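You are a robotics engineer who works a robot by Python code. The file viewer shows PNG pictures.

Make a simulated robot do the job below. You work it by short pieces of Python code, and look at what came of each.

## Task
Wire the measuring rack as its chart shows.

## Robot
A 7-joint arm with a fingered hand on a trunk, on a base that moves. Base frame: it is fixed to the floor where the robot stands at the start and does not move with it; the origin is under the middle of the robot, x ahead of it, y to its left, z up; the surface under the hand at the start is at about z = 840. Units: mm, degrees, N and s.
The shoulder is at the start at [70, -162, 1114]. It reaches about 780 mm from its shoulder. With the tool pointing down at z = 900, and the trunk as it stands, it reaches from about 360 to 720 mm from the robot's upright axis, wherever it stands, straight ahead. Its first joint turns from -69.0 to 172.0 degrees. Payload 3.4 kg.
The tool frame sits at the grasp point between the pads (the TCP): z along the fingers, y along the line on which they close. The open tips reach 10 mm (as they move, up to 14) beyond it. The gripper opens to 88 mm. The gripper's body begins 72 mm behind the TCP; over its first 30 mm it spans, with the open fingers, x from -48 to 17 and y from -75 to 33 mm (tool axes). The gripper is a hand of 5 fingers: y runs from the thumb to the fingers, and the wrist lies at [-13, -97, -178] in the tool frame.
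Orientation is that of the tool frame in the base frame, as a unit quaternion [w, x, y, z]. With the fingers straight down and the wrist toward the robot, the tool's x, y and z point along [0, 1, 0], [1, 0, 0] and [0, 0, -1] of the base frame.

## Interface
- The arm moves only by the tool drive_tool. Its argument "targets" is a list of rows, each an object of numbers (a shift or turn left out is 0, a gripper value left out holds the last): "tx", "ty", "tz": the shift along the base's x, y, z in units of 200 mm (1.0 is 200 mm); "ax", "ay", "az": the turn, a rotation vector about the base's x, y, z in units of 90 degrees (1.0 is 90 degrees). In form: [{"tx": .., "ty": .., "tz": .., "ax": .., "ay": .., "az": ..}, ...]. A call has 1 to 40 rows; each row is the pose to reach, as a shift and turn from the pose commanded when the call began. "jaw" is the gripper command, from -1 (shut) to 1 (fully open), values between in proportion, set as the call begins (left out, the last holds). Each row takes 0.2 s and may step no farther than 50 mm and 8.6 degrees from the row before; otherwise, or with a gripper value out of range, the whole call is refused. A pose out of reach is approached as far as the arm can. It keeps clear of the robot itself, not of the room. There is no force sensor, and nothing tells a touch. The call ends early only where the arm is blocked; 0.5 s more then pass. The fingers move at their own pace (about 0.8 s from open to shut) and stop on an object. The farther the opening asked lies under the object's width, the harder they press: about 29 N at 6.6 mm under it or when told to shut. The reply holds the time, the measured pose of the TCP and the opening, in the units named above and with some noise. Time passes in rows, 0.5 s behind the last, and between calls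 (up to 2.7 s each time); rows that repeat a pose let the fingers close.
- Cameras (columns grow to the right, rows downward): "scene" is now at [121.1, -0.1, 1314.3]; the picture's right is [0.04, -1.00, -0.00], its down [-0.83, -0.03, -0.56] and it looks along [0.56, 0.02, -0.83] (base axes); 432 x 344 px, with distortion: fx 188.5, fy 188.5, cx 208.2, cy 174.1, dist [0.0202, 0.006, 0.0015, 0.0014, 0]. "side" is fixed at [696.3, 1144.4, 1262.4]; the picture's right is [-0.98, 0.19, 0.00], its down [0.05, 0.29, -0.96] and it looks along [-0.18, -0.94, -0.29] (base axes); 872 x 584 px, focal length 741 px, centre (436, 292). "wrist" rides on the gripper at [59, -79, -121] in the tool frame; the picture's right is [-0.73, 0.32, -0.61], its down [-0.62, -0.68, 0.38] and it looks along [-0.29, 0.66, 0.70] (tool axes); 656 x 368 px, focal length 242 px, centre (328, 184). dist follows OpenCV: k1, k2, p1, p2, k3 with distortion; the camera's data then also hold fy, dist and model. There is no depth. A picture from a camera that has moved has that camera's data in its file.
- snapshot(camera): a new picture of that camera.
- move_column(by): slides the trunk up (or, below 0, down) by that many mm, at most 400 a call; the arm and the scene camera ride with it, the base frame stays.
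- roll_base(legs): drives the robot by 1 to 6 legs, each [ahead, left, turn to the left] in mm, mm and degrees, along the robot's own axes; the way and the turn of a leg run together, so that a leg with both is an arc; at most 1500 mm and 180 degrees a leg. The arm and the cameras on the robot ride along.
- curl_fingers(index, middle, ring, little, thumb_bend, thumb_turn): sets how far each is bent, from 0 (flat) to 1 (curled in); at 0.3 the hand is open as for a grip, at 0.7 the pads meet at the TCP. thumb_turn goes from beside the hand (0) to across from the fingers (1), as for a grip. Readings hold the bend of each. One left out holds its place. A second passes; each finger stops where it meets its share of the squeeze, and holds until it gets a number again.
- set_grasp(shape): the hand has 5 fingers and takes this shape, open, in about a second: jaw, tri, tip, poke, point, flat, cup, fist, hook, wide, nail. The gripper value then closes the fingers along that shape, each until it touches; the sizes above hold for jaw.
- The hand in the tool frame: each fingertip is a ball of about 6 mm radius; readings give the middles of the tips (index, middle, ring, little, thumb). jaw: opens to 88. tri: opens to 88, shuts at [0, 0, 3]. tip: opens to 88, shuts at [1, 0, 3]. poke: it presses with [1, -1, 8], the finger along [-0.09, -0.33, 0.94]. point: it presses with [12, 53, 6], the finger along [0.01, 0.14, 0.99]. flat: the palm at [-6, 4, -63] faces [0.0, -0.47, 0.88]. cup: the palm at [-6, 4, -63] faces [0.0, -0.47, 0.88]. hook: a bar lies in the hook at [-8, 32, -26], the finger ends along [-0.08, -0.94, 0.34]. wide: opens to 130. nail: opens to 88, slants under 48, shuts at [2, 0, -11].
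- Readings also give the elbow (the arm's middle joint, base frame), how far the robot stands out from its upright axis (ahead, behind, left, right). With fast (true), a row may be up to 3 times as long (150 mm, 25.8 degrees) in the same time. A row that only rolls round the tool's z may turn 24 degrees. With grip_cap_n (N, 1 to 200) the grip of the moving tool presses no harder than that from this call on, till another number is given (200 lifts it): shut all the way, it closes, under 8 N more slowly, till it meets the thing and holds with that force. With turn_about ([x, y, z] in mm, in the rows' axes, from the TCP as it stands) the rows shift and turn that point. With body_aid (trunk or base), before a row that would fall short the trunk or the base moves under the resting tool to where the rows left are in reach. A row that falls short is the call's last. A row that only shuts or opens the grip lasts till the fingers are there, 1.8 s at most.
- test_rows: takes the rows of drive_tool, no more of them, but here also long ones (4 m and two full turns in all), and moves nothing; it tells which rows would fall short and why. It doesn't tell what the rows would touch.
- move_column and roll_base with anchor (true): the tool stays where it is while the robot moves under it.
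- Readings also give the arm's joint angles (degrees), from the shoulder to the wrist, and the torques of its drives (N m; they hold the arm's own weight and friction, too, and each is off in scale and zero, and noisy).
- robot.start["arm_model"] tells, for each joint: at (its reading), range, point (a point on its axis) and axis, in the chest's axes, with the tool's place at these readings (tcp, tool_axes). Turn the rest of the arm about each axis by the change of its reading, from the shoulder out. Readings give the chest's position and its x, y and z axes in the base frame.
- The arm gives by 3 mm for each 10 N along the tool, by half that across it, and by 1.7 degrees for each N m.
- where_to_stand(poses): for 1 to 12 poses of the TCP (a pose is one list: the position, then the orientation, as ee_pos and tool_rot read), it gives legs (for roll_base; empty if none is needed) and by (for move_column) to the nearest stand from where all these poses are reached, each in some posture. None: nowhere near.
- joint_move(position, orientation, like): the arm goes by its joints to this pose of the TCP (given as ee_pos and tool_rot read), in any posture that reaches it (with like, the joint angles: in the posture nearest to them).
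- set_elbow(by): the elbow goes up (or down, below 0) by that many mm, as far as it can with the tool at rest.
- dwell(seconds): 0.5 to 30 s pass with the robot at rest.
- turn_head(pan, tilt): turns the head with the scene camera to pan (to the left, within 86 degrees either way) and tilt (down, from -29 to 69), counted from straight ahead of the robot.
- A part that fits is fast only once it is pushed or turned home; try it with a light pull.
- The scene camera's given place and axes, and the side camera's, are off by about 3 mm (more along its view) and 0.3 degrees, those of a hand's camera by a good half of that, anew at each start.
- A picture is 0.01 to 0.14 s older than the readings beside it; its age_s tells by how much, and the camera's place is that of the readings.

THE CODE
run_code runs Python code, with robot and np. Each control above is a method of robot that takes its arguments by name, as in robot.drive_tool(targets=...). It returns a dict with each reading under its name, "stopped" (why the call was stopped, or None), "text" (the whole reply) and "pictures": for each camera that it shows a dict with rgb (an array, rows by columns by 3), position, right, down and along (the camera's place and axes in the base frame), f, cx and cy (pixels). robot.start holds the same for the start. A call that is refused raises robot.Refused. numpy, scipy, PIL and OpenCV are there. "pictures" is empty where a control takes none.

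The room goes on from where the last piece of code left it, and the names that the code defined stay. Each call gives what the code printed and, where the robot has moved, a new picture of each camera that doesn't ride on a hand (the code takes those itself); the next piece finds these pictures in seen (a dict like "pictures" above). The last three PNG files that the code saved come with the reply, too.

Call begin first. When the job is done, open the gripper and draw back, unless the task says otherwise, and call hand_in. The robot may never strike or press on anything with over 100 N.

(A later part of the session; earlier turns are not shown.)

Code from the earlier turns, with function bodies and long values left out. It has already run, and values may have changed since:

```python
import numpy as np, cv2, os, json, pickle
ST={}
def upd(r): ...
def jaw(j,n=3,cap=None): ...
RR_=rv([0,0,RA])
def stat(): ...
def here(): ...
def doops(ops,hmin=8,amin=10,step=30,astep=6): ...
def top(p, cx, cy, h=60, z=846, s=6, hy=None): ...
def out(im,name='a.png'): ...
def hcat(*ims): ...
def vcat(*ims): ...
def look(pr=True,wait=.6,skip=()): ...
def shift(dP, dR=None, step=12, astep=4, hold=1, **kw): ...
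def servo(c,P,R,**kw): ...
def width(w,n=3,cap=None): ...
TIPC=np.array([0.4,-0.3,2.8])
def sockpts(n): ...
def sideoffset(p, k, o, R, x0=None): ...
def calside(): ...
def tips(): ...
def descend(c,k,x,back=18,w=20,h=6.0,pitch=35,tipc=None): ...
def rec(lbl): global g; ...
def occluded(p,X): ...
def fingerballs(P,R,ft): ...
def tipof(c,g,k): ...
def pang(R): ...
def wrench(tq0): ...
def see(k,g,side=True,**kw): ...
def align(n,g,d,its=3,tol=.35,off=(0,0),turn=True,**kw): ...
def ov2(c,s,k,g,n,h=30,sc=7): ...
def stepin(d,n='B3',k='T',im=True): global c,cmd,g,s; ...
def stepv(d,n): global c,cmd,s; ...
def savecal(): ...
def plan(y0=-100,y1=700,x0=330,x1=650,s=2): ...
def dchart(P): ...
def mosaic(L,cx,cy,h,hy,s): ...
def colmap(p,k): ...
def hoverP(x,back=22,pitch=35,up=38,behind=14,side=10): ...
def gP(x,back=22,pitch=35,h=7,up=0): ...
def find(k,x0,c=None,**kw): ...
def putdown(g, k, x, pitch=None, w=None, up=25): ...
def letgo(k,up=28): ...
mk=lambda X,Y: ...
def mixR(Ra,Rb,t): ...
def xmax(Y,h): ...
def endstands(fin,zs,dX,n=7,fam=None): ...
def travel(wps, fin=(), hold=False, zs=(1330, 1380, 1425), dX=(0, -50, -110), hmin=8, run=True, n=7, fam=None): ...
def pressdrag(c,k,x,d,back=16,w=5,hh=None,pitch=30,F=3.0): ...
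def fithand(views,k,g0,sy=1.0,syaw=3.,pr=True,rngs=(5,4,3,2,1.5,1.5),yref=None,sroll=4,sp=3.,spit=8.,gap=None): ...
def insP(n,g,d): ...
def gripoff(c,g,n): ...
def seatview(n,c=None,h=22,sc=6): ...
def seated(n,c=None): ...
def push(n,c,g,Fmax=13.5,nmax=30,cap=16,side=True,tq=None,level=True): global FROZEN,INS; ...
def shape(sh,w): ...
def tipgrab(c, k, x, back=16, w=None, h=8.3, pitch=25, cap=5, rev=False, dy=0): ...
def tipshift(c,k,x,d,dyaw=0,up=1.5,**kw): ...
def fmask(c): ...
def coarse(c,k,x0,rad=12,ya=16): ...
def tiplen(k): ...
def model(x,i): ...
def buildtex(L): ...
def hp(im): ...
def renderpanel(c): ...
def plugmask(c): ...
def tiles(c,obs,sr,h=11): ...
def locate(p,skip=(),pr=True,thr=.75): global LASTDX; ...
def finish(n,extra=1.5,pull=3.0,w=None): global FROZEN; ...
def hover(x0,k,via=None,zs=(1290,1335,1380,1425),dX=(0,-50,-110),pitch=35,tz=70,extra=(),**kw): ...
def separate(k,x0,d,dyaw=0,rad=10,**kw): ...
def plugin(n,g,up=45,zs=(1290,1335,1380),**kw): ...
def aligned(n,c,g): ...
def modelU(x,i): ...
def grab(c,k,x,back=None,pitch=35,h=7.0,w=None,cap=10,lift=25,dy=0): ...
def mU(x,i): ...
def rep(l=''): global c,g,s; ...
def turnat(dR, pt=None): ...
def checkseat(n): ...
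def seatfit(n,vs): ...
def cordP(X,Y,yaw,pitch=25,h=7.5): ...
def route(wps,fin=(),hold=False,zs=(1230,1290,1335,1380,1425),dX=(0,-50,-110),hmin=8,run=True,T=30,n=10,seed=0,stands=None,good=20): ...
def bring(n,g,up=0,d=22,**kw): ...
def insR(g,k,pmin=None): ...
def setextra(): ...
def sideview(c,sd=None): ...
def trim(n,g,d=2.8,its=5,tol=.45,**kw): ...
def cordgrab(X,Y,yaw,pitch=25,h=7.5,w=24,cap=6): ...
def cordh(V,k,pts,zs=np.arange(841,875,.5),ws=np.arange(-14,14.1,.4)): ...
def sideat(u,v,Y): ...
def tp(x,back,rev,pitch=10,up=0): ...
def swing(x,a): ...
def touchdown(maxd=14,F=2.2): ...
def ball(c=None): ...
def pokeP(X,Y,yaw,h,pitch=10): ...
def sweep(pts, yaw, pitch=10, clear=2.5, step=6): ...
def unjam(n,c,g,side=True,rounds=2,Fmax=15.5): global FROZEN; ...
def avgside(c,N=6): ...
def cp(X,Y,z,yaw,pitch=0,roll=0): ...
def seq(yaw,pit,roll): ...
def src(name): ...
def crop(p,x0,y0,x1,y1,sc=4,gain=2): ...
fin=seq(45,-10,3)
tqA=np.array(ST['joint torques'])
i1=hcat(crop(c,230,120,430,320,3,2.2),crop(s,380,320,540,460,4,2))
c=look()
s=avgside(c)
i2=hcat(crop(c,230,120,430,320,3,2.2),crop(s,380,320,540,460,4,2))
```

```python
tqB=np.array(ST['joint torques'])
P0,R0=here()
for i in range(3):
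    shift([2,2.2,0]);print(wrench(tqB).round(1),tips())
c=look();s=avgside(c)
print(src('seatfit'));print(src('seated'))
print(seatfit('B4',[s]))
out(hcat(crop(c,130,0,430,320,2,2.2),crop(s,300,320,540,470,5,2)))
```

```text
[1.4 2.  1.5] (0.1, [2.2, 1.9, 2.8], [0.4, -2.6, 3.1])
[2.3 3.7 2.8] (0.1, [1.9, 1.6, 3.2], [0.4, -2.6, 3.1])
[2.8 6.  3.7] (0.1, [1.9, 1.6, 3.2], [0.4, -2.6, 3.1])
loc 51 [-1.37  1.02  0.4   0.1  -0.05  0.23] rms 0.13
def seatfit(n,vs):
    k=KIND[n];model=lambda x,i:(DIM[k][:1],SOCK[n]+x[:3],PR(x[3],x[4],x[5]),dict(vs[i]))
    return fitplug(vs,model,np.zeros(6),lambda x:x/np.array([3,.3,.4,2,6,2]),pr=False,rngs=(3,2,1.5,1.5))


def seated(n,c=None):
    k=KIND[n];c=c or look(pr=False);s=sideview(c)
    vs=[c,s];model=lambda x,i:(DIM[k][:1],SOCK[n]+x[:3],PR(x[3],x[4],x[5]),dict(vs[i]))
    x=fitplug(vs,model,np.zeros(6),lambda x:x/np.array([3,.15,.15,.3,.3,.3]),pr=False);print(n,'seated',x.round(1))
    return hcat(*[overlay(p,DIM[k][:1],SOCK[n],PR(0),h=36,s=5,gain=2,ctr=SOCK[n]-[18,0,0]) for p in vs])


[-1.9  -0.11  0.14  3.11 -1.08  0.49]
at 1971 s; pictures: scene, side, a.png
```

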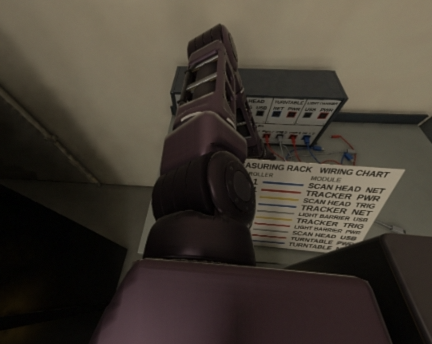

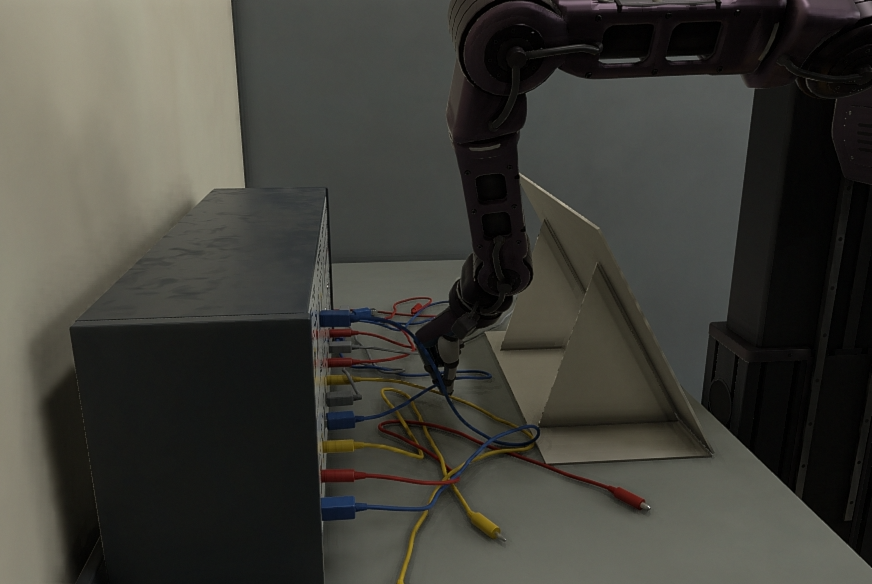

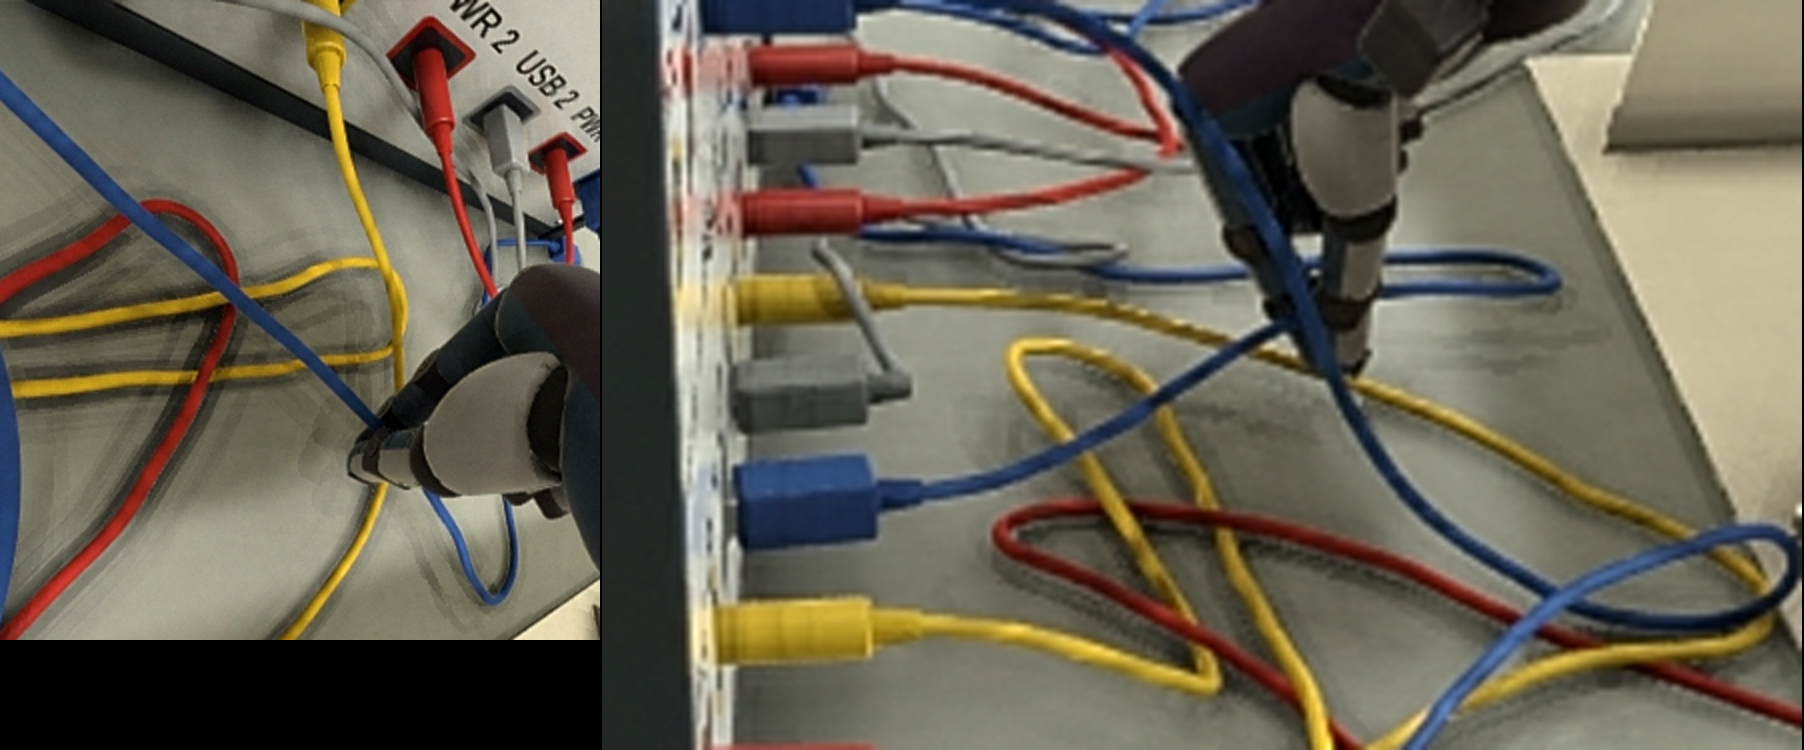

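```python
jaw(-1,5,cap=1.0);print(tips())
tqB=np.array(ST['joint torques'])
for i in range(8):
    shift([-1.2,-3.8,0]);f=wrench(tqB);print(f.round(1),tips())
    if np.linalg.norm(f)>5: break
c=look();s=avgside(c)
print(seatfit('B4',[s]).round(1))
out(hcat(crop(c,130,0,430,320,2,2.2),crop(s,300,320,540,470,5,2)))
```

```text
(0.1, [1.9, 1.6, 3.2], [1.1, -4.6, 4.1])
[-1.2 -1.8 -0.3] (0.1, [1.9, 1.6, 3.2], [1.1, -4.6, 4.1])
[-2.3 -4.1 -2. ] (0.1, [2.1, 1.1, 3.3], [1.1, -4.6, 4.1])
loc 47 [-1.98  0.77  0.29  0.04 -0.04  0.08] rms 0.13
[-2.  -0.1  0.3  3.4 -2.2  0.4]
at 1974 s; pictures: scene, side, a.png
```

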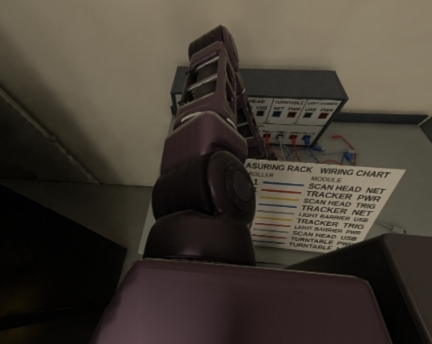

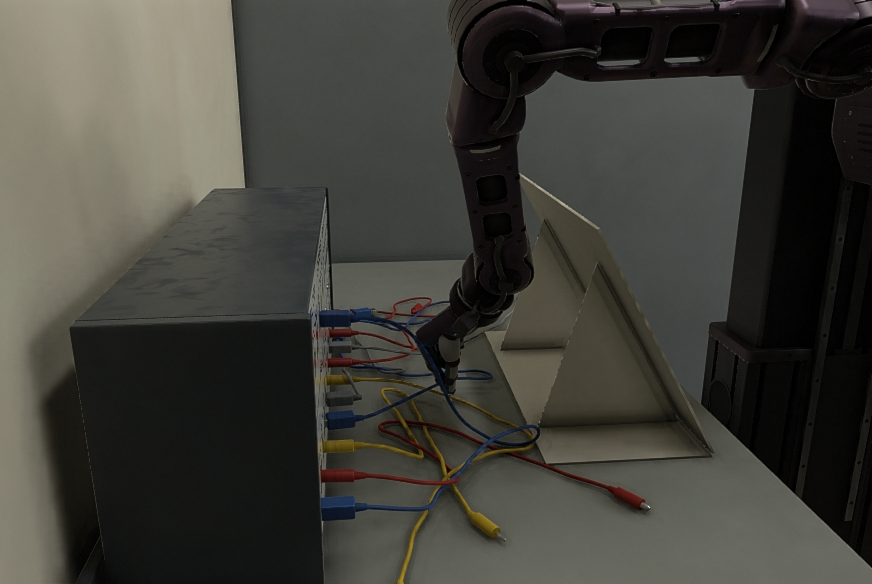

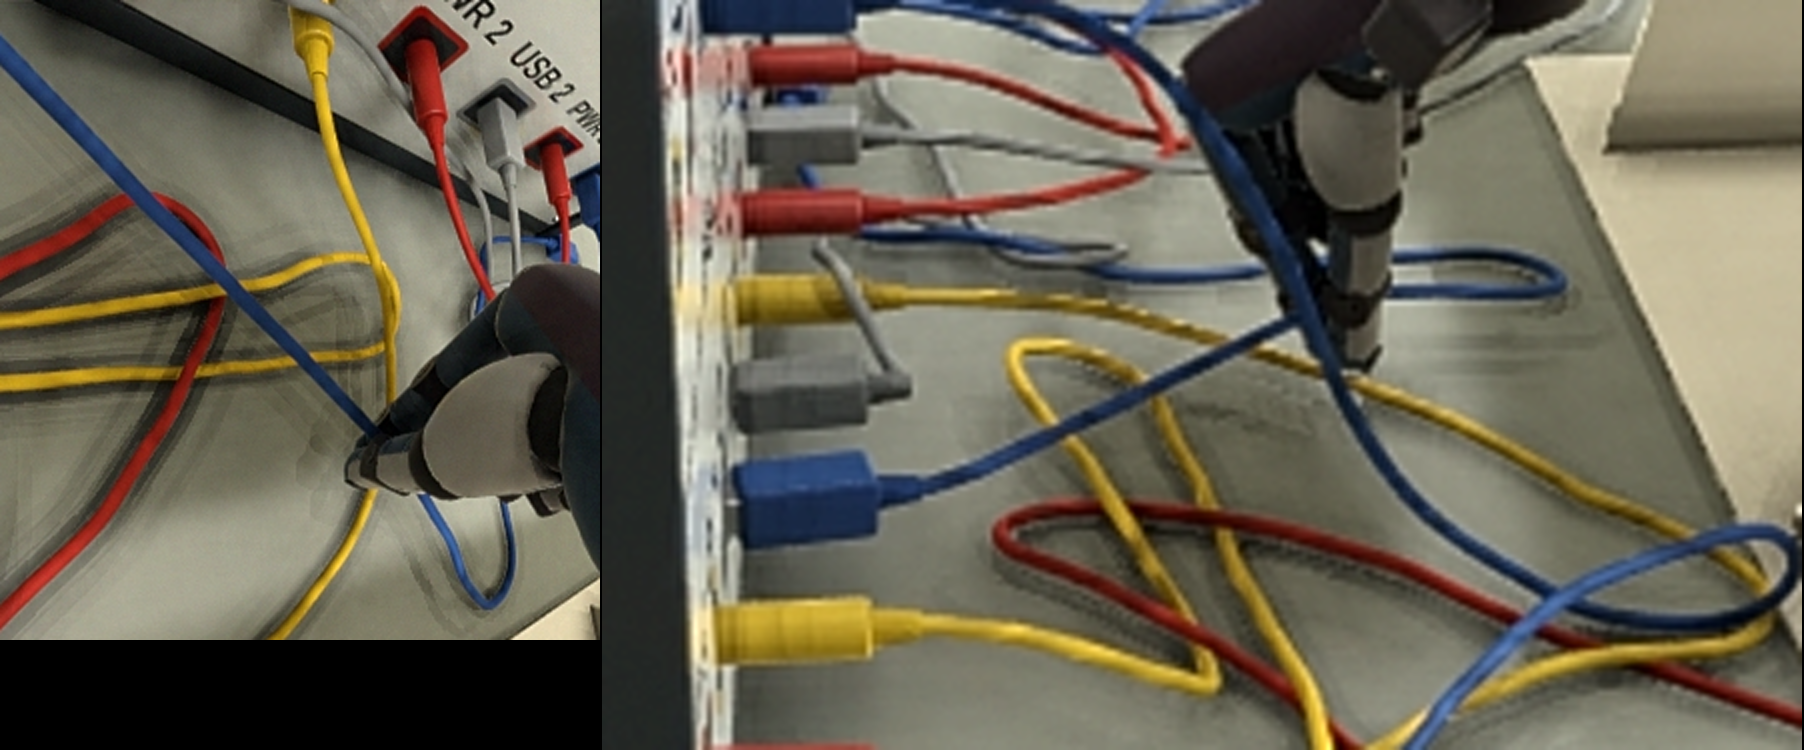

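```python
shift([3,7,0]);print(wrench(tqB).round(1))
width(3.1,5,cap=5);print(tips())
c=look();s=avgside(c)
out(hcat(crop(c,230,120,430,320,4,2.5),crop(s,400,340,500,420,9,2.2)))
```

```text
[ 0.3 -0.7 -2.1]
(3.7, [0.8, 7.5, 2.8], [-0.1, -8.4, 3.4])
loc 51 [-1.85  1.   -0.01  0.06  0.02  0.2 ] rms 0.14
at 1978 s; pictures: scene, side, a.png
```

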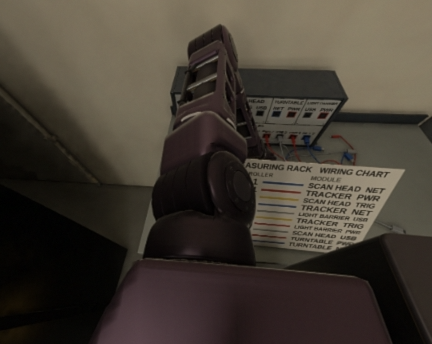

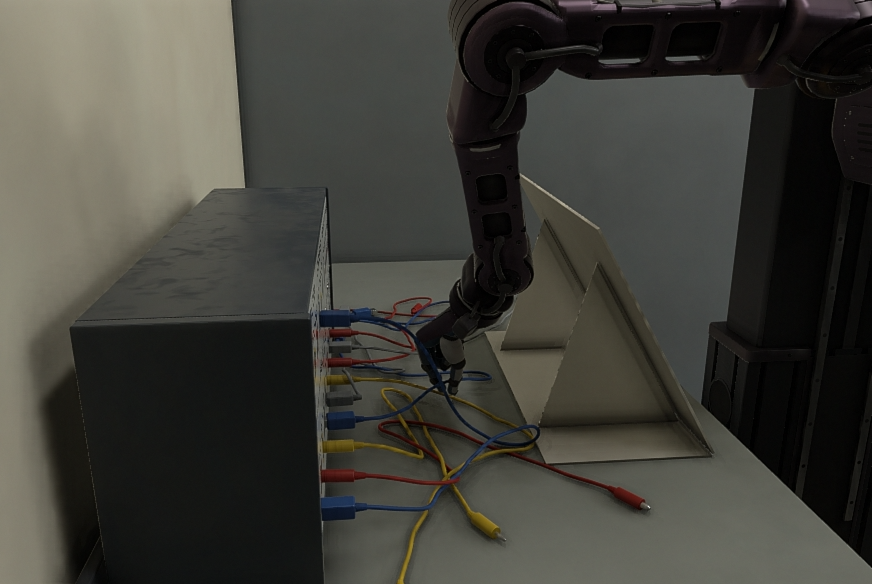

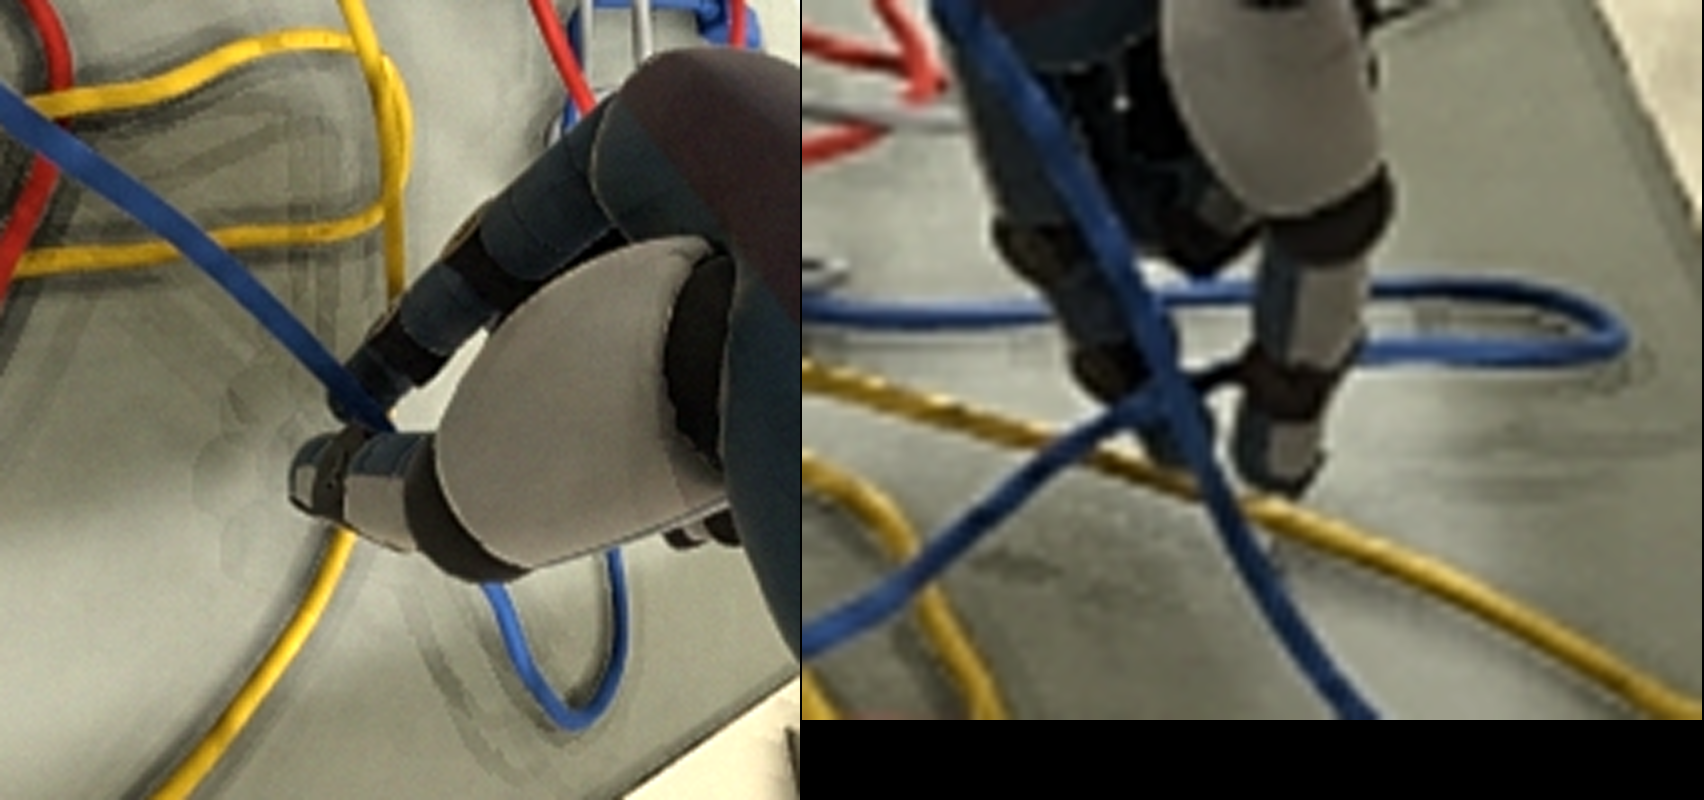

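```python
def v2(c=None,box=(340,300,540,440),sc=4):
    c=c or look(pr=False);s=avgside(c,4);return hcat(crop(c,200,60,480,340,2,2.2),crop(s,*box,sc,2))
ims=[]
for p in [cp(480,315,870,50,-10,3),cp(470,280,870,52,-10,3)]:
    doops([('go',p)],hmin=-12,step=6,astep=3)
    t=np.array(ST['joint torques']);shift([1.5,2.5,0]);print(wrench(t).round(1),tips());ims.append(v2())
out(vcat(*ims));stat()
```

```text
[-0.2  1.7  1.2] (3.7, [0.8, 7.5, 2.8], [-0.1, -8.4, 3.4])
[-0.6  0.9  1.1] (3.7, [1.4, 7.4, 3.0], [-0.1, -8.4, 3.4])
t 1983.5 P [471.4 280.5 873.5] ypr [52.1 -9.9  3.2] q [ -45.   88.  -82.  107.  -12.  -41. -128.] elb [ 469.  503. 1260.] w 3.7 stand [   4.  460.   90. 1291.] clr ('chart', 9.2)
at 1983 s; pictures: scene, side, a.png
```

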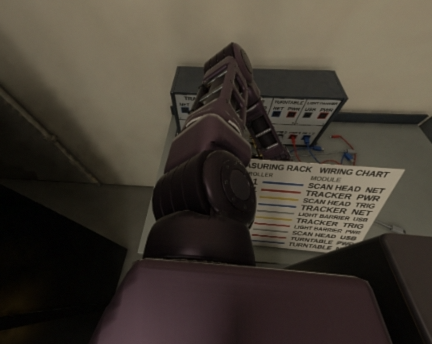

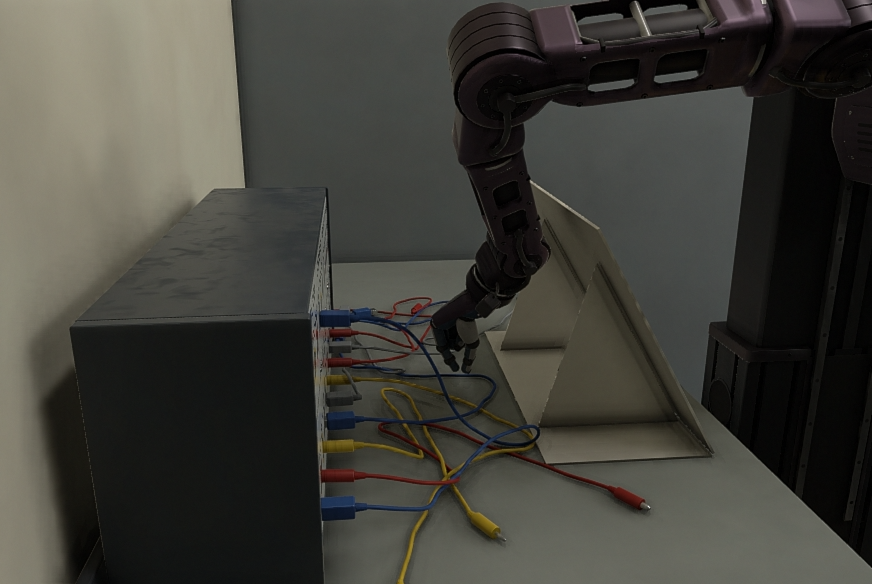

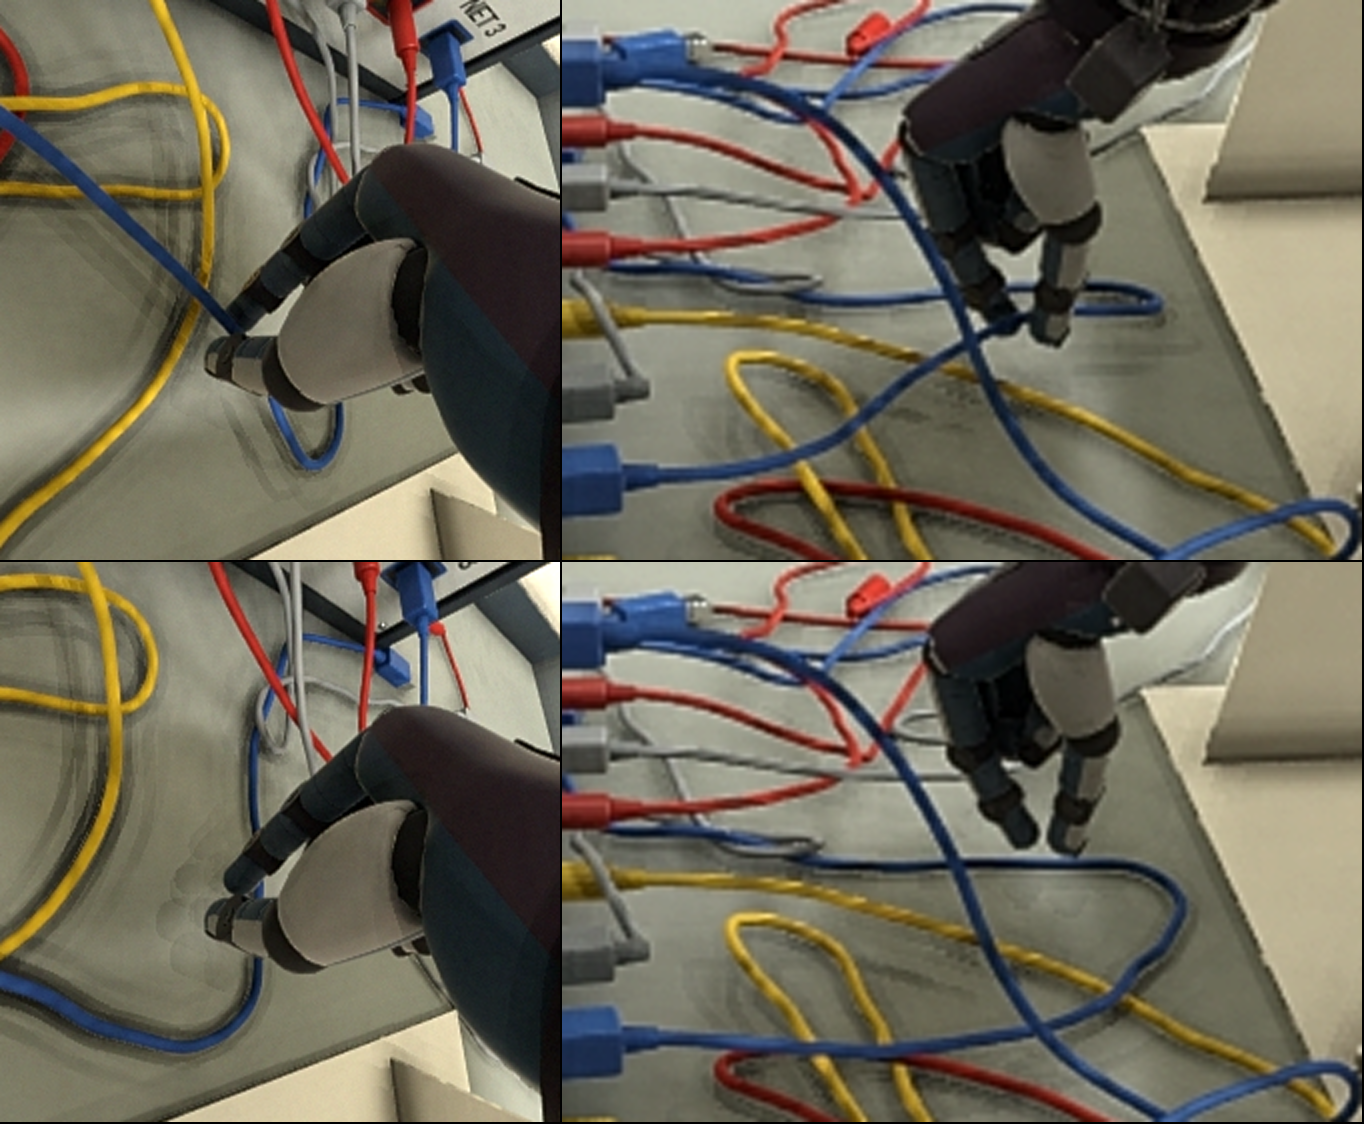

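```python
doops([('go',cp(485,300,895,50,-10,3),cp(499,399,890,45,-10,3))],hmin=-12,step=10,astep=3)
width(23,4)
c=look();s=avgside(c)
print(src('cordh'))
out(hcat(top(c,510,400,70,z=856,s=5),top(s,510,400,70,z=856,s=5)))
```

```text
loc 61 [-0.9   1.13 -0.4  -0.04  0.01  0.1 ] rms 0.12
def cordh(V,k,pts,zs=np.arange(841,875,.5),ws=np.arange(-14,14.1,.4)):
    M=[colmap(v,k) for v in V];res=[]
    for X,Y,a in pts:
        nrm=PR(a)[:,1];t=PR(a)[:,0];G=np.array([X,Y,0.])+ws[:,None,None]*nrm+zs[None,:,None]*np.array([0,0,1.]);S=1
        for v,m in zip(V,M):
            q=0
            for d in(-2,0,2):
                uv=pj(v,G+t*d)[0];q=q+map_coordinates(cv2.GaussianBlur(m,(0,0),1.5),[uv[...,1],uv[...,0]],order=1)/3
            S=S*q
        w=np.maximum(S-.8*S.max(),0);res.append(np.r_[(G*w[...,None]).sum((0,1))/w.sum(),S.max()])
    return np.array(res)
at 1989 s; pictures: scene, side, a.png
```

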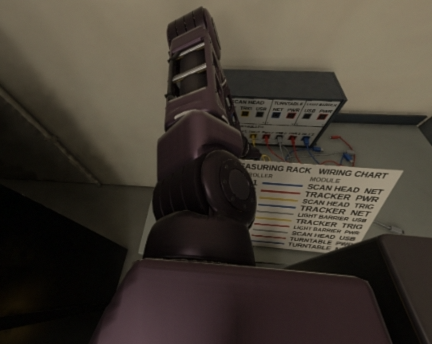

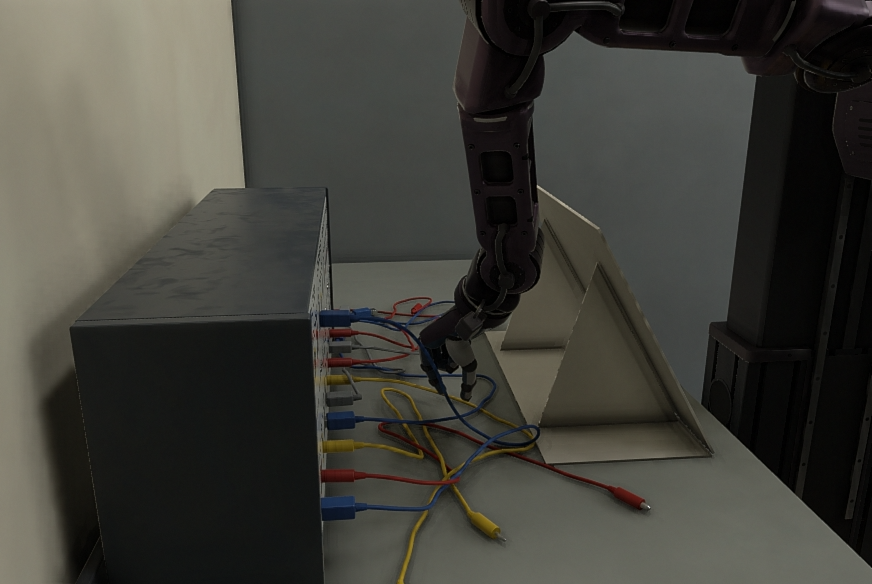

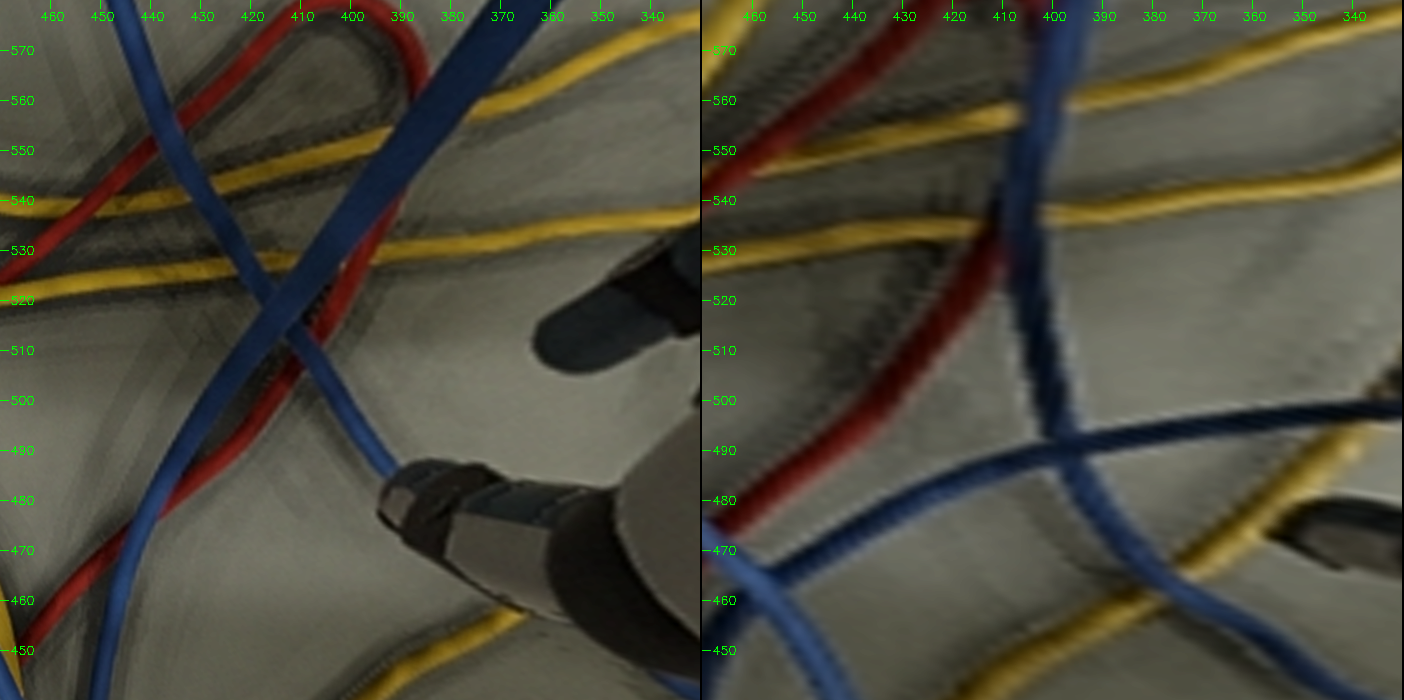

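```python
print(cordh([c,s],'N',[(505,404,55),(498,400,55),(492,396,55)]).round(1))
P,R=cp(497,398.5,860,45,-10,3);servo(c,P,RR_.T@R,step=6);c=look(pr=False);tq=np.array(ST['joint torques'])
for z in (853,850,848):
    P,R=cp(497,398.5,z,45,-10,3);servo(c,P,RR_.T@R,step=4);c=look(pr=False);f=wrench(tq);print(z,(c['P']+c['R']@TIPC).round(1),f.round(1))
    if f[2]<-2.5: break
i1=v2(c,(400,380,500,450),8)
width(0.8,6,cap=5);print(tips(),wrench(tq).round(1))
i2=v2(None,(400,380,500,450),8)
out(vcat(i1,i2))
```

```text
[[497.4 409.3 868.1   0.3]
 [494.5 402.5 860.6   0.5]
 [491.3 396.5 856.2   0.6]]
853 [497.7 398.3 852.8] [ 0.1 -0.3 -0.2]
850 [496.4 398.5 849.9] [ 0.7 -1.  -2.4]
848 [497.2 398.7 848.4] [ 0.5 -0.  -1.7]
(0.1, [2.3, 3.1, 3.1], [0.6, -2.9, 3.0]) [ 0.4 -0.4 -1.1]
at 1998 s; pictures: scene, side, a.png
```

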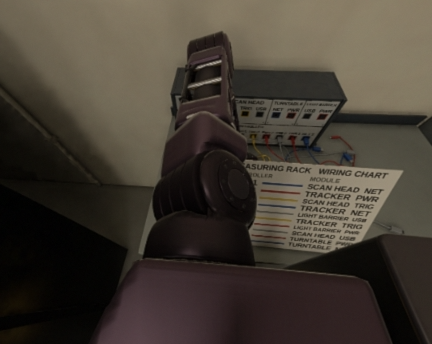

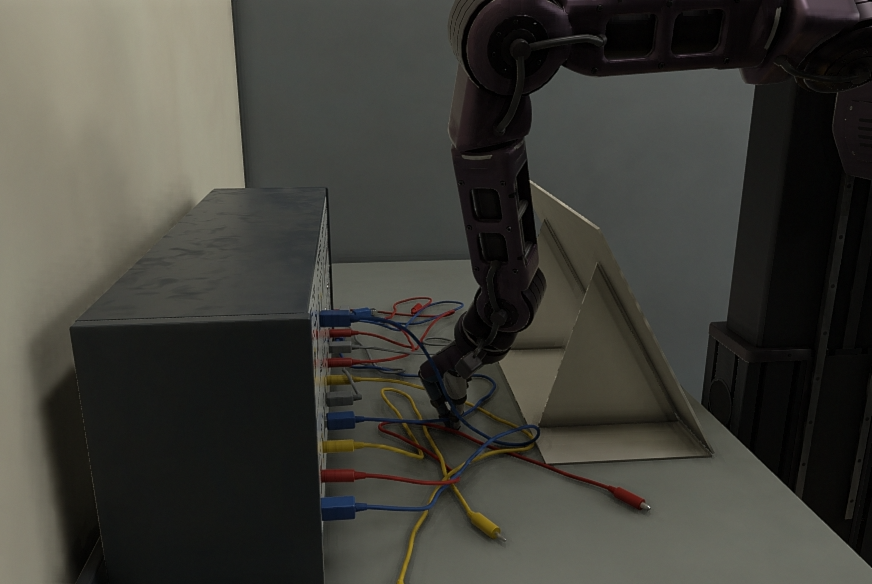

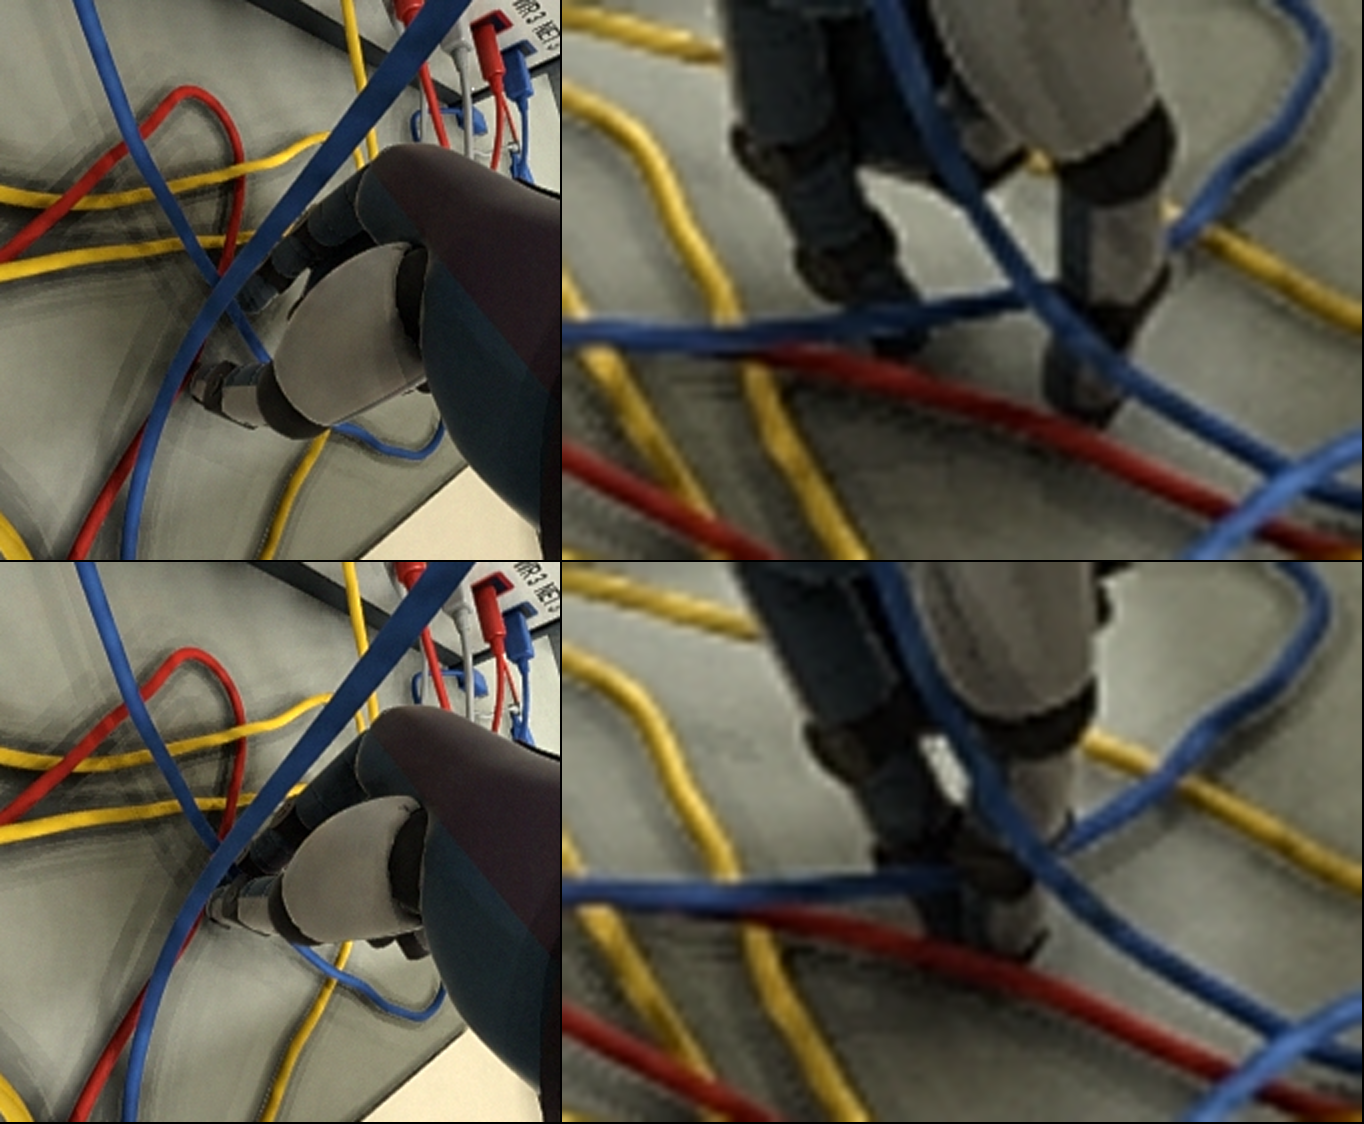

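```python
for w in (2.2,1.6,2.7):
    width(10,3);width(w,6,cap=5);t=tips();print(w,t)
    gap=t[1][1]-t[2][1]-12
    if -2<gap<1.2: break
out(v2(None,(400,380,500,450),8))
```

```text
2.2 (1.7, [1.0, 7.3, 3.7], [0.4, -8.2, 3.2])
1.6 (0.1, [2.0, 1.7, 2.8], [0.3, -4.5, 2.5])
2.7 (2.1, [1.0, 7.1, 3.7], [-0.1, -8.3, 3.4])
at 2008 s; pictures: scene, side, a.png
```

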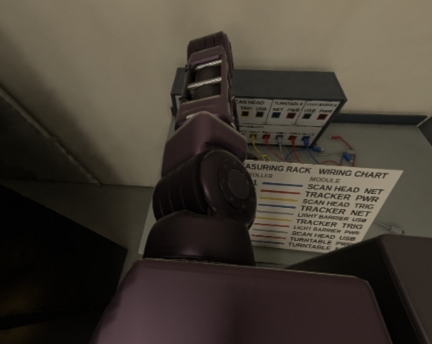

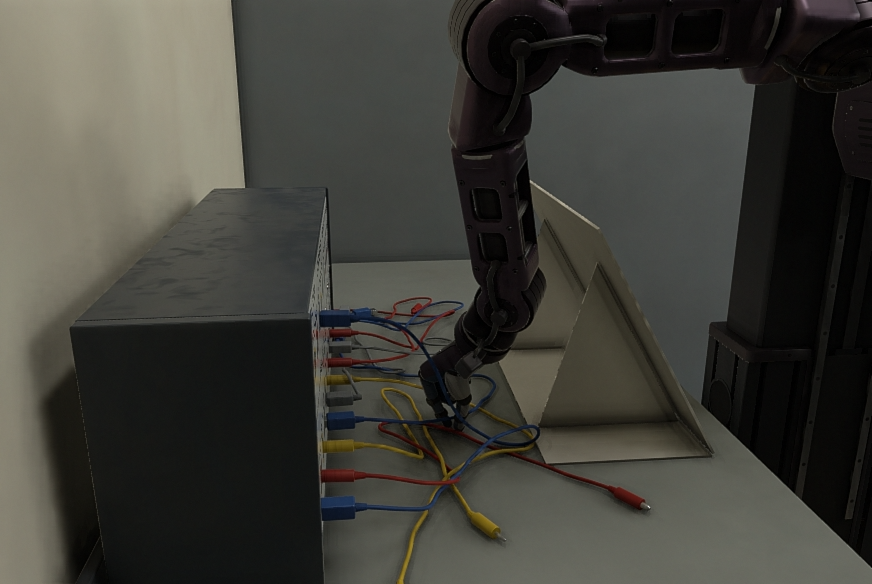

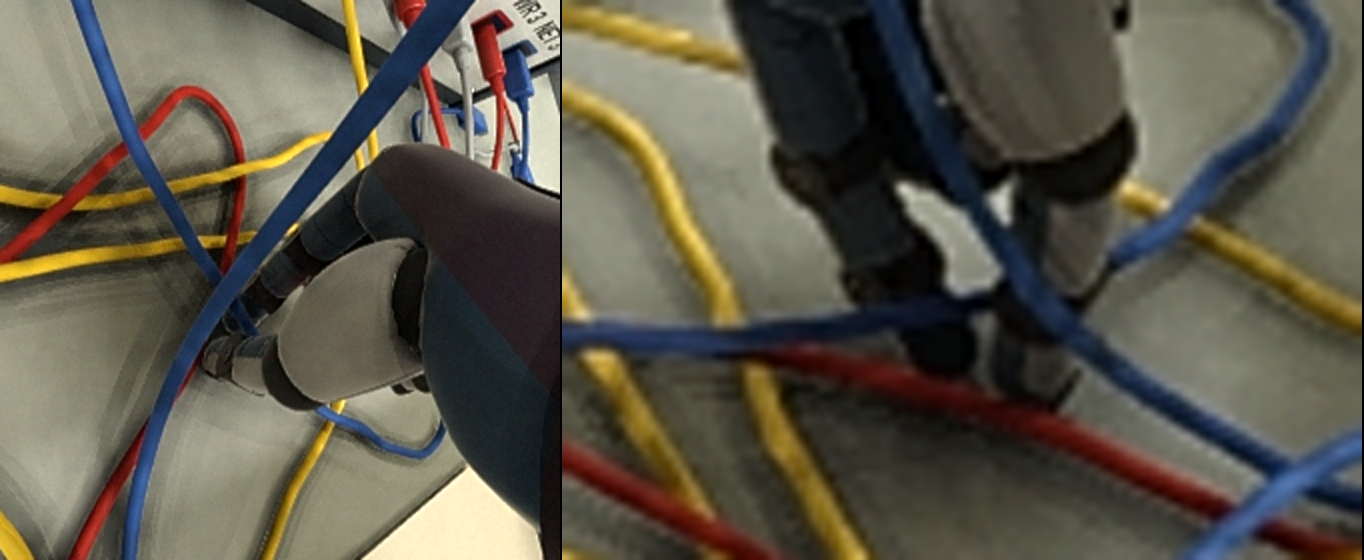

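```python
print({k:v for k,v in ST.items() if k not in('pictures','text')})
```

```text
{'stopped': None, 't': 2007.9, 'ee_pos': [525.3, 361.7, 851.2], 'tool_rot': [0.006, 0.932, 0.35, -0.091], 'grip_width': 2.6, 'shape': 'tip', 'bend': [0.68, 0.93, 0.95, 0.96, 0.69, 1.0], 'fingertips': [[1.0, 7.1, 3.7], [-6.9, -3.2, -40.5], [-20.5, -5.8, -47.2], [-30.9, -6.8, -51.3], [-0.1, -8.3, 3.4]], 'joint angles': [-47.9, 95.1, -57.0, 106.2, 30.9, -33.3, -162.7], 'joint torques': [-0.6, 7.22, -1.16, -0.03, 0.26, -0.24, 0.05], 'elbow': [511.7, 507.1, 1287.1], 'trunk travel left (down, up)': [-782.0, 158.0], 'robot x, y, heading': [36.1, 461.8, 85.5], 'stands out': [261.0, 261.0, 261.0, 544.0], 'chest position': [37.9, 457.3, 1295.5], 'chest axes': [[0.0754, 0.9972, 0.0007], [-0.9971, 0.0754, 0.0026], [0.0025, -0.0009, 1.0]], 'head pan, tilt': [-85.9, 57.9], "joints allow a turn about the tool's z of": [10.0, -190.0], 'out of reach, approached as far as the arm can': 'row 4 (row 4: the arm is stretched; short by 2.0 mm and 7.0 degrees)', 'stopped in leg 1': "the robot was blocked (the scanner: something stands in the base's way); the commanded pose is now the measured one"}
at 2008 s; pictures: none, as the robot has not moved
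```

```python
r=upd(robot.curl_fingers(index=0.71));print(tips(),ST['bend'])
out(v2(None,(400,380,500,450),8))
```

```text
(0.0, [2.8, 5.3, 2.8], [-0.1, -8.3, 3.4]) [0.71, 0.93, 0.95, 0.96, 0.69, 1.0]
at 2010 s; pictures: scene, side, a.png
```

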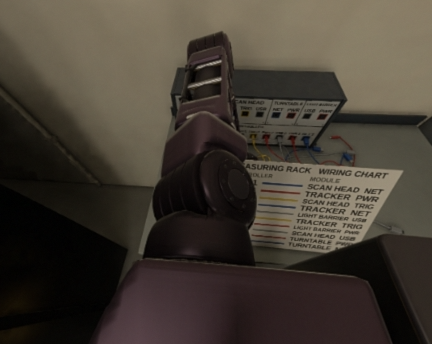

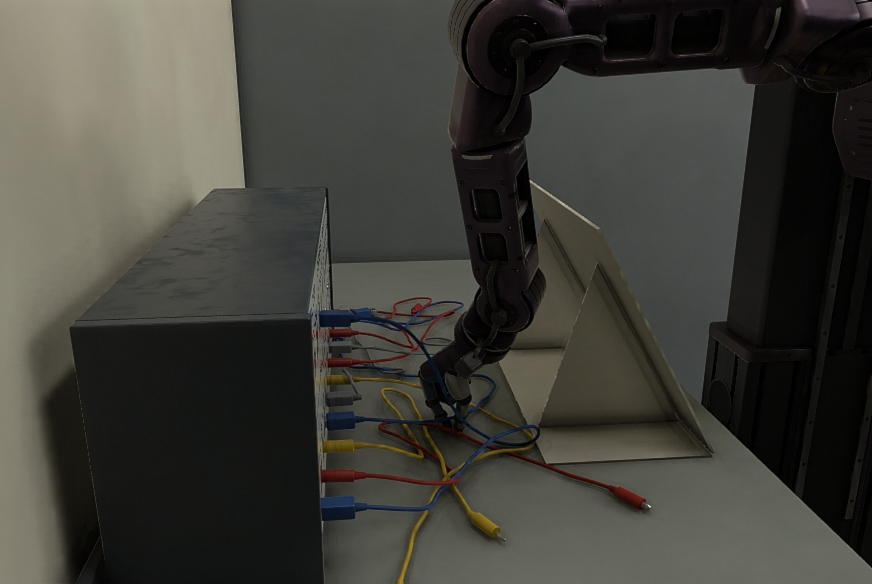

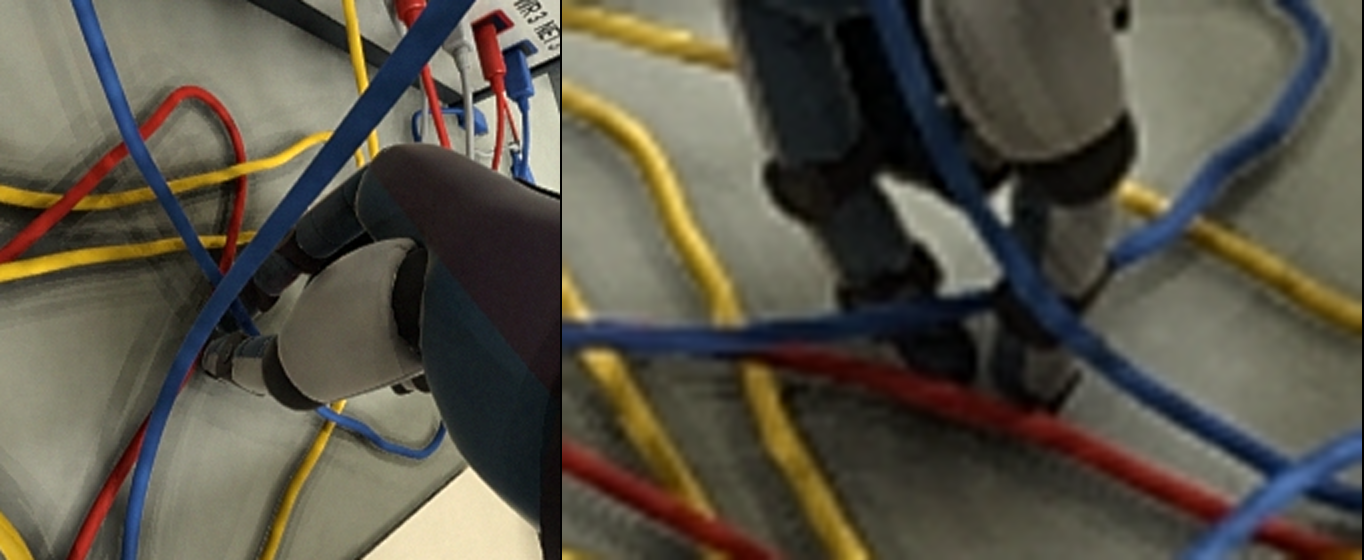

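```python
r=upd(robot.curl_fingers(index=0.735));print(tips(),ST['bend'])
a,b=np.array(ST['fingertips'])[[0,4]];print(np.linalg.norm(a-b))
if np.linalg.norm(a-b)>11.5:
    r=upd(robot.curl_fingers(thumb_bend=0.705));print(tips(),ST['bend'])
out(v2(None,(400,380,500,450),8))
```

```text
(0.0, [5.0, 3.4, 1.9], [-0.1, -8.3, 3.4]) [0.72, 0.93, 0.95, 0.96, 0.69, 1.0]
12.851069994362339
(0.0, [5.3, 2.5, 0.4], [0.1, -7.6, 2.5]) [0.72, 0.93, 0.95, 0.96, 0.7, 1.0]
at 2013 s; pictures: scene, side, a.png
```

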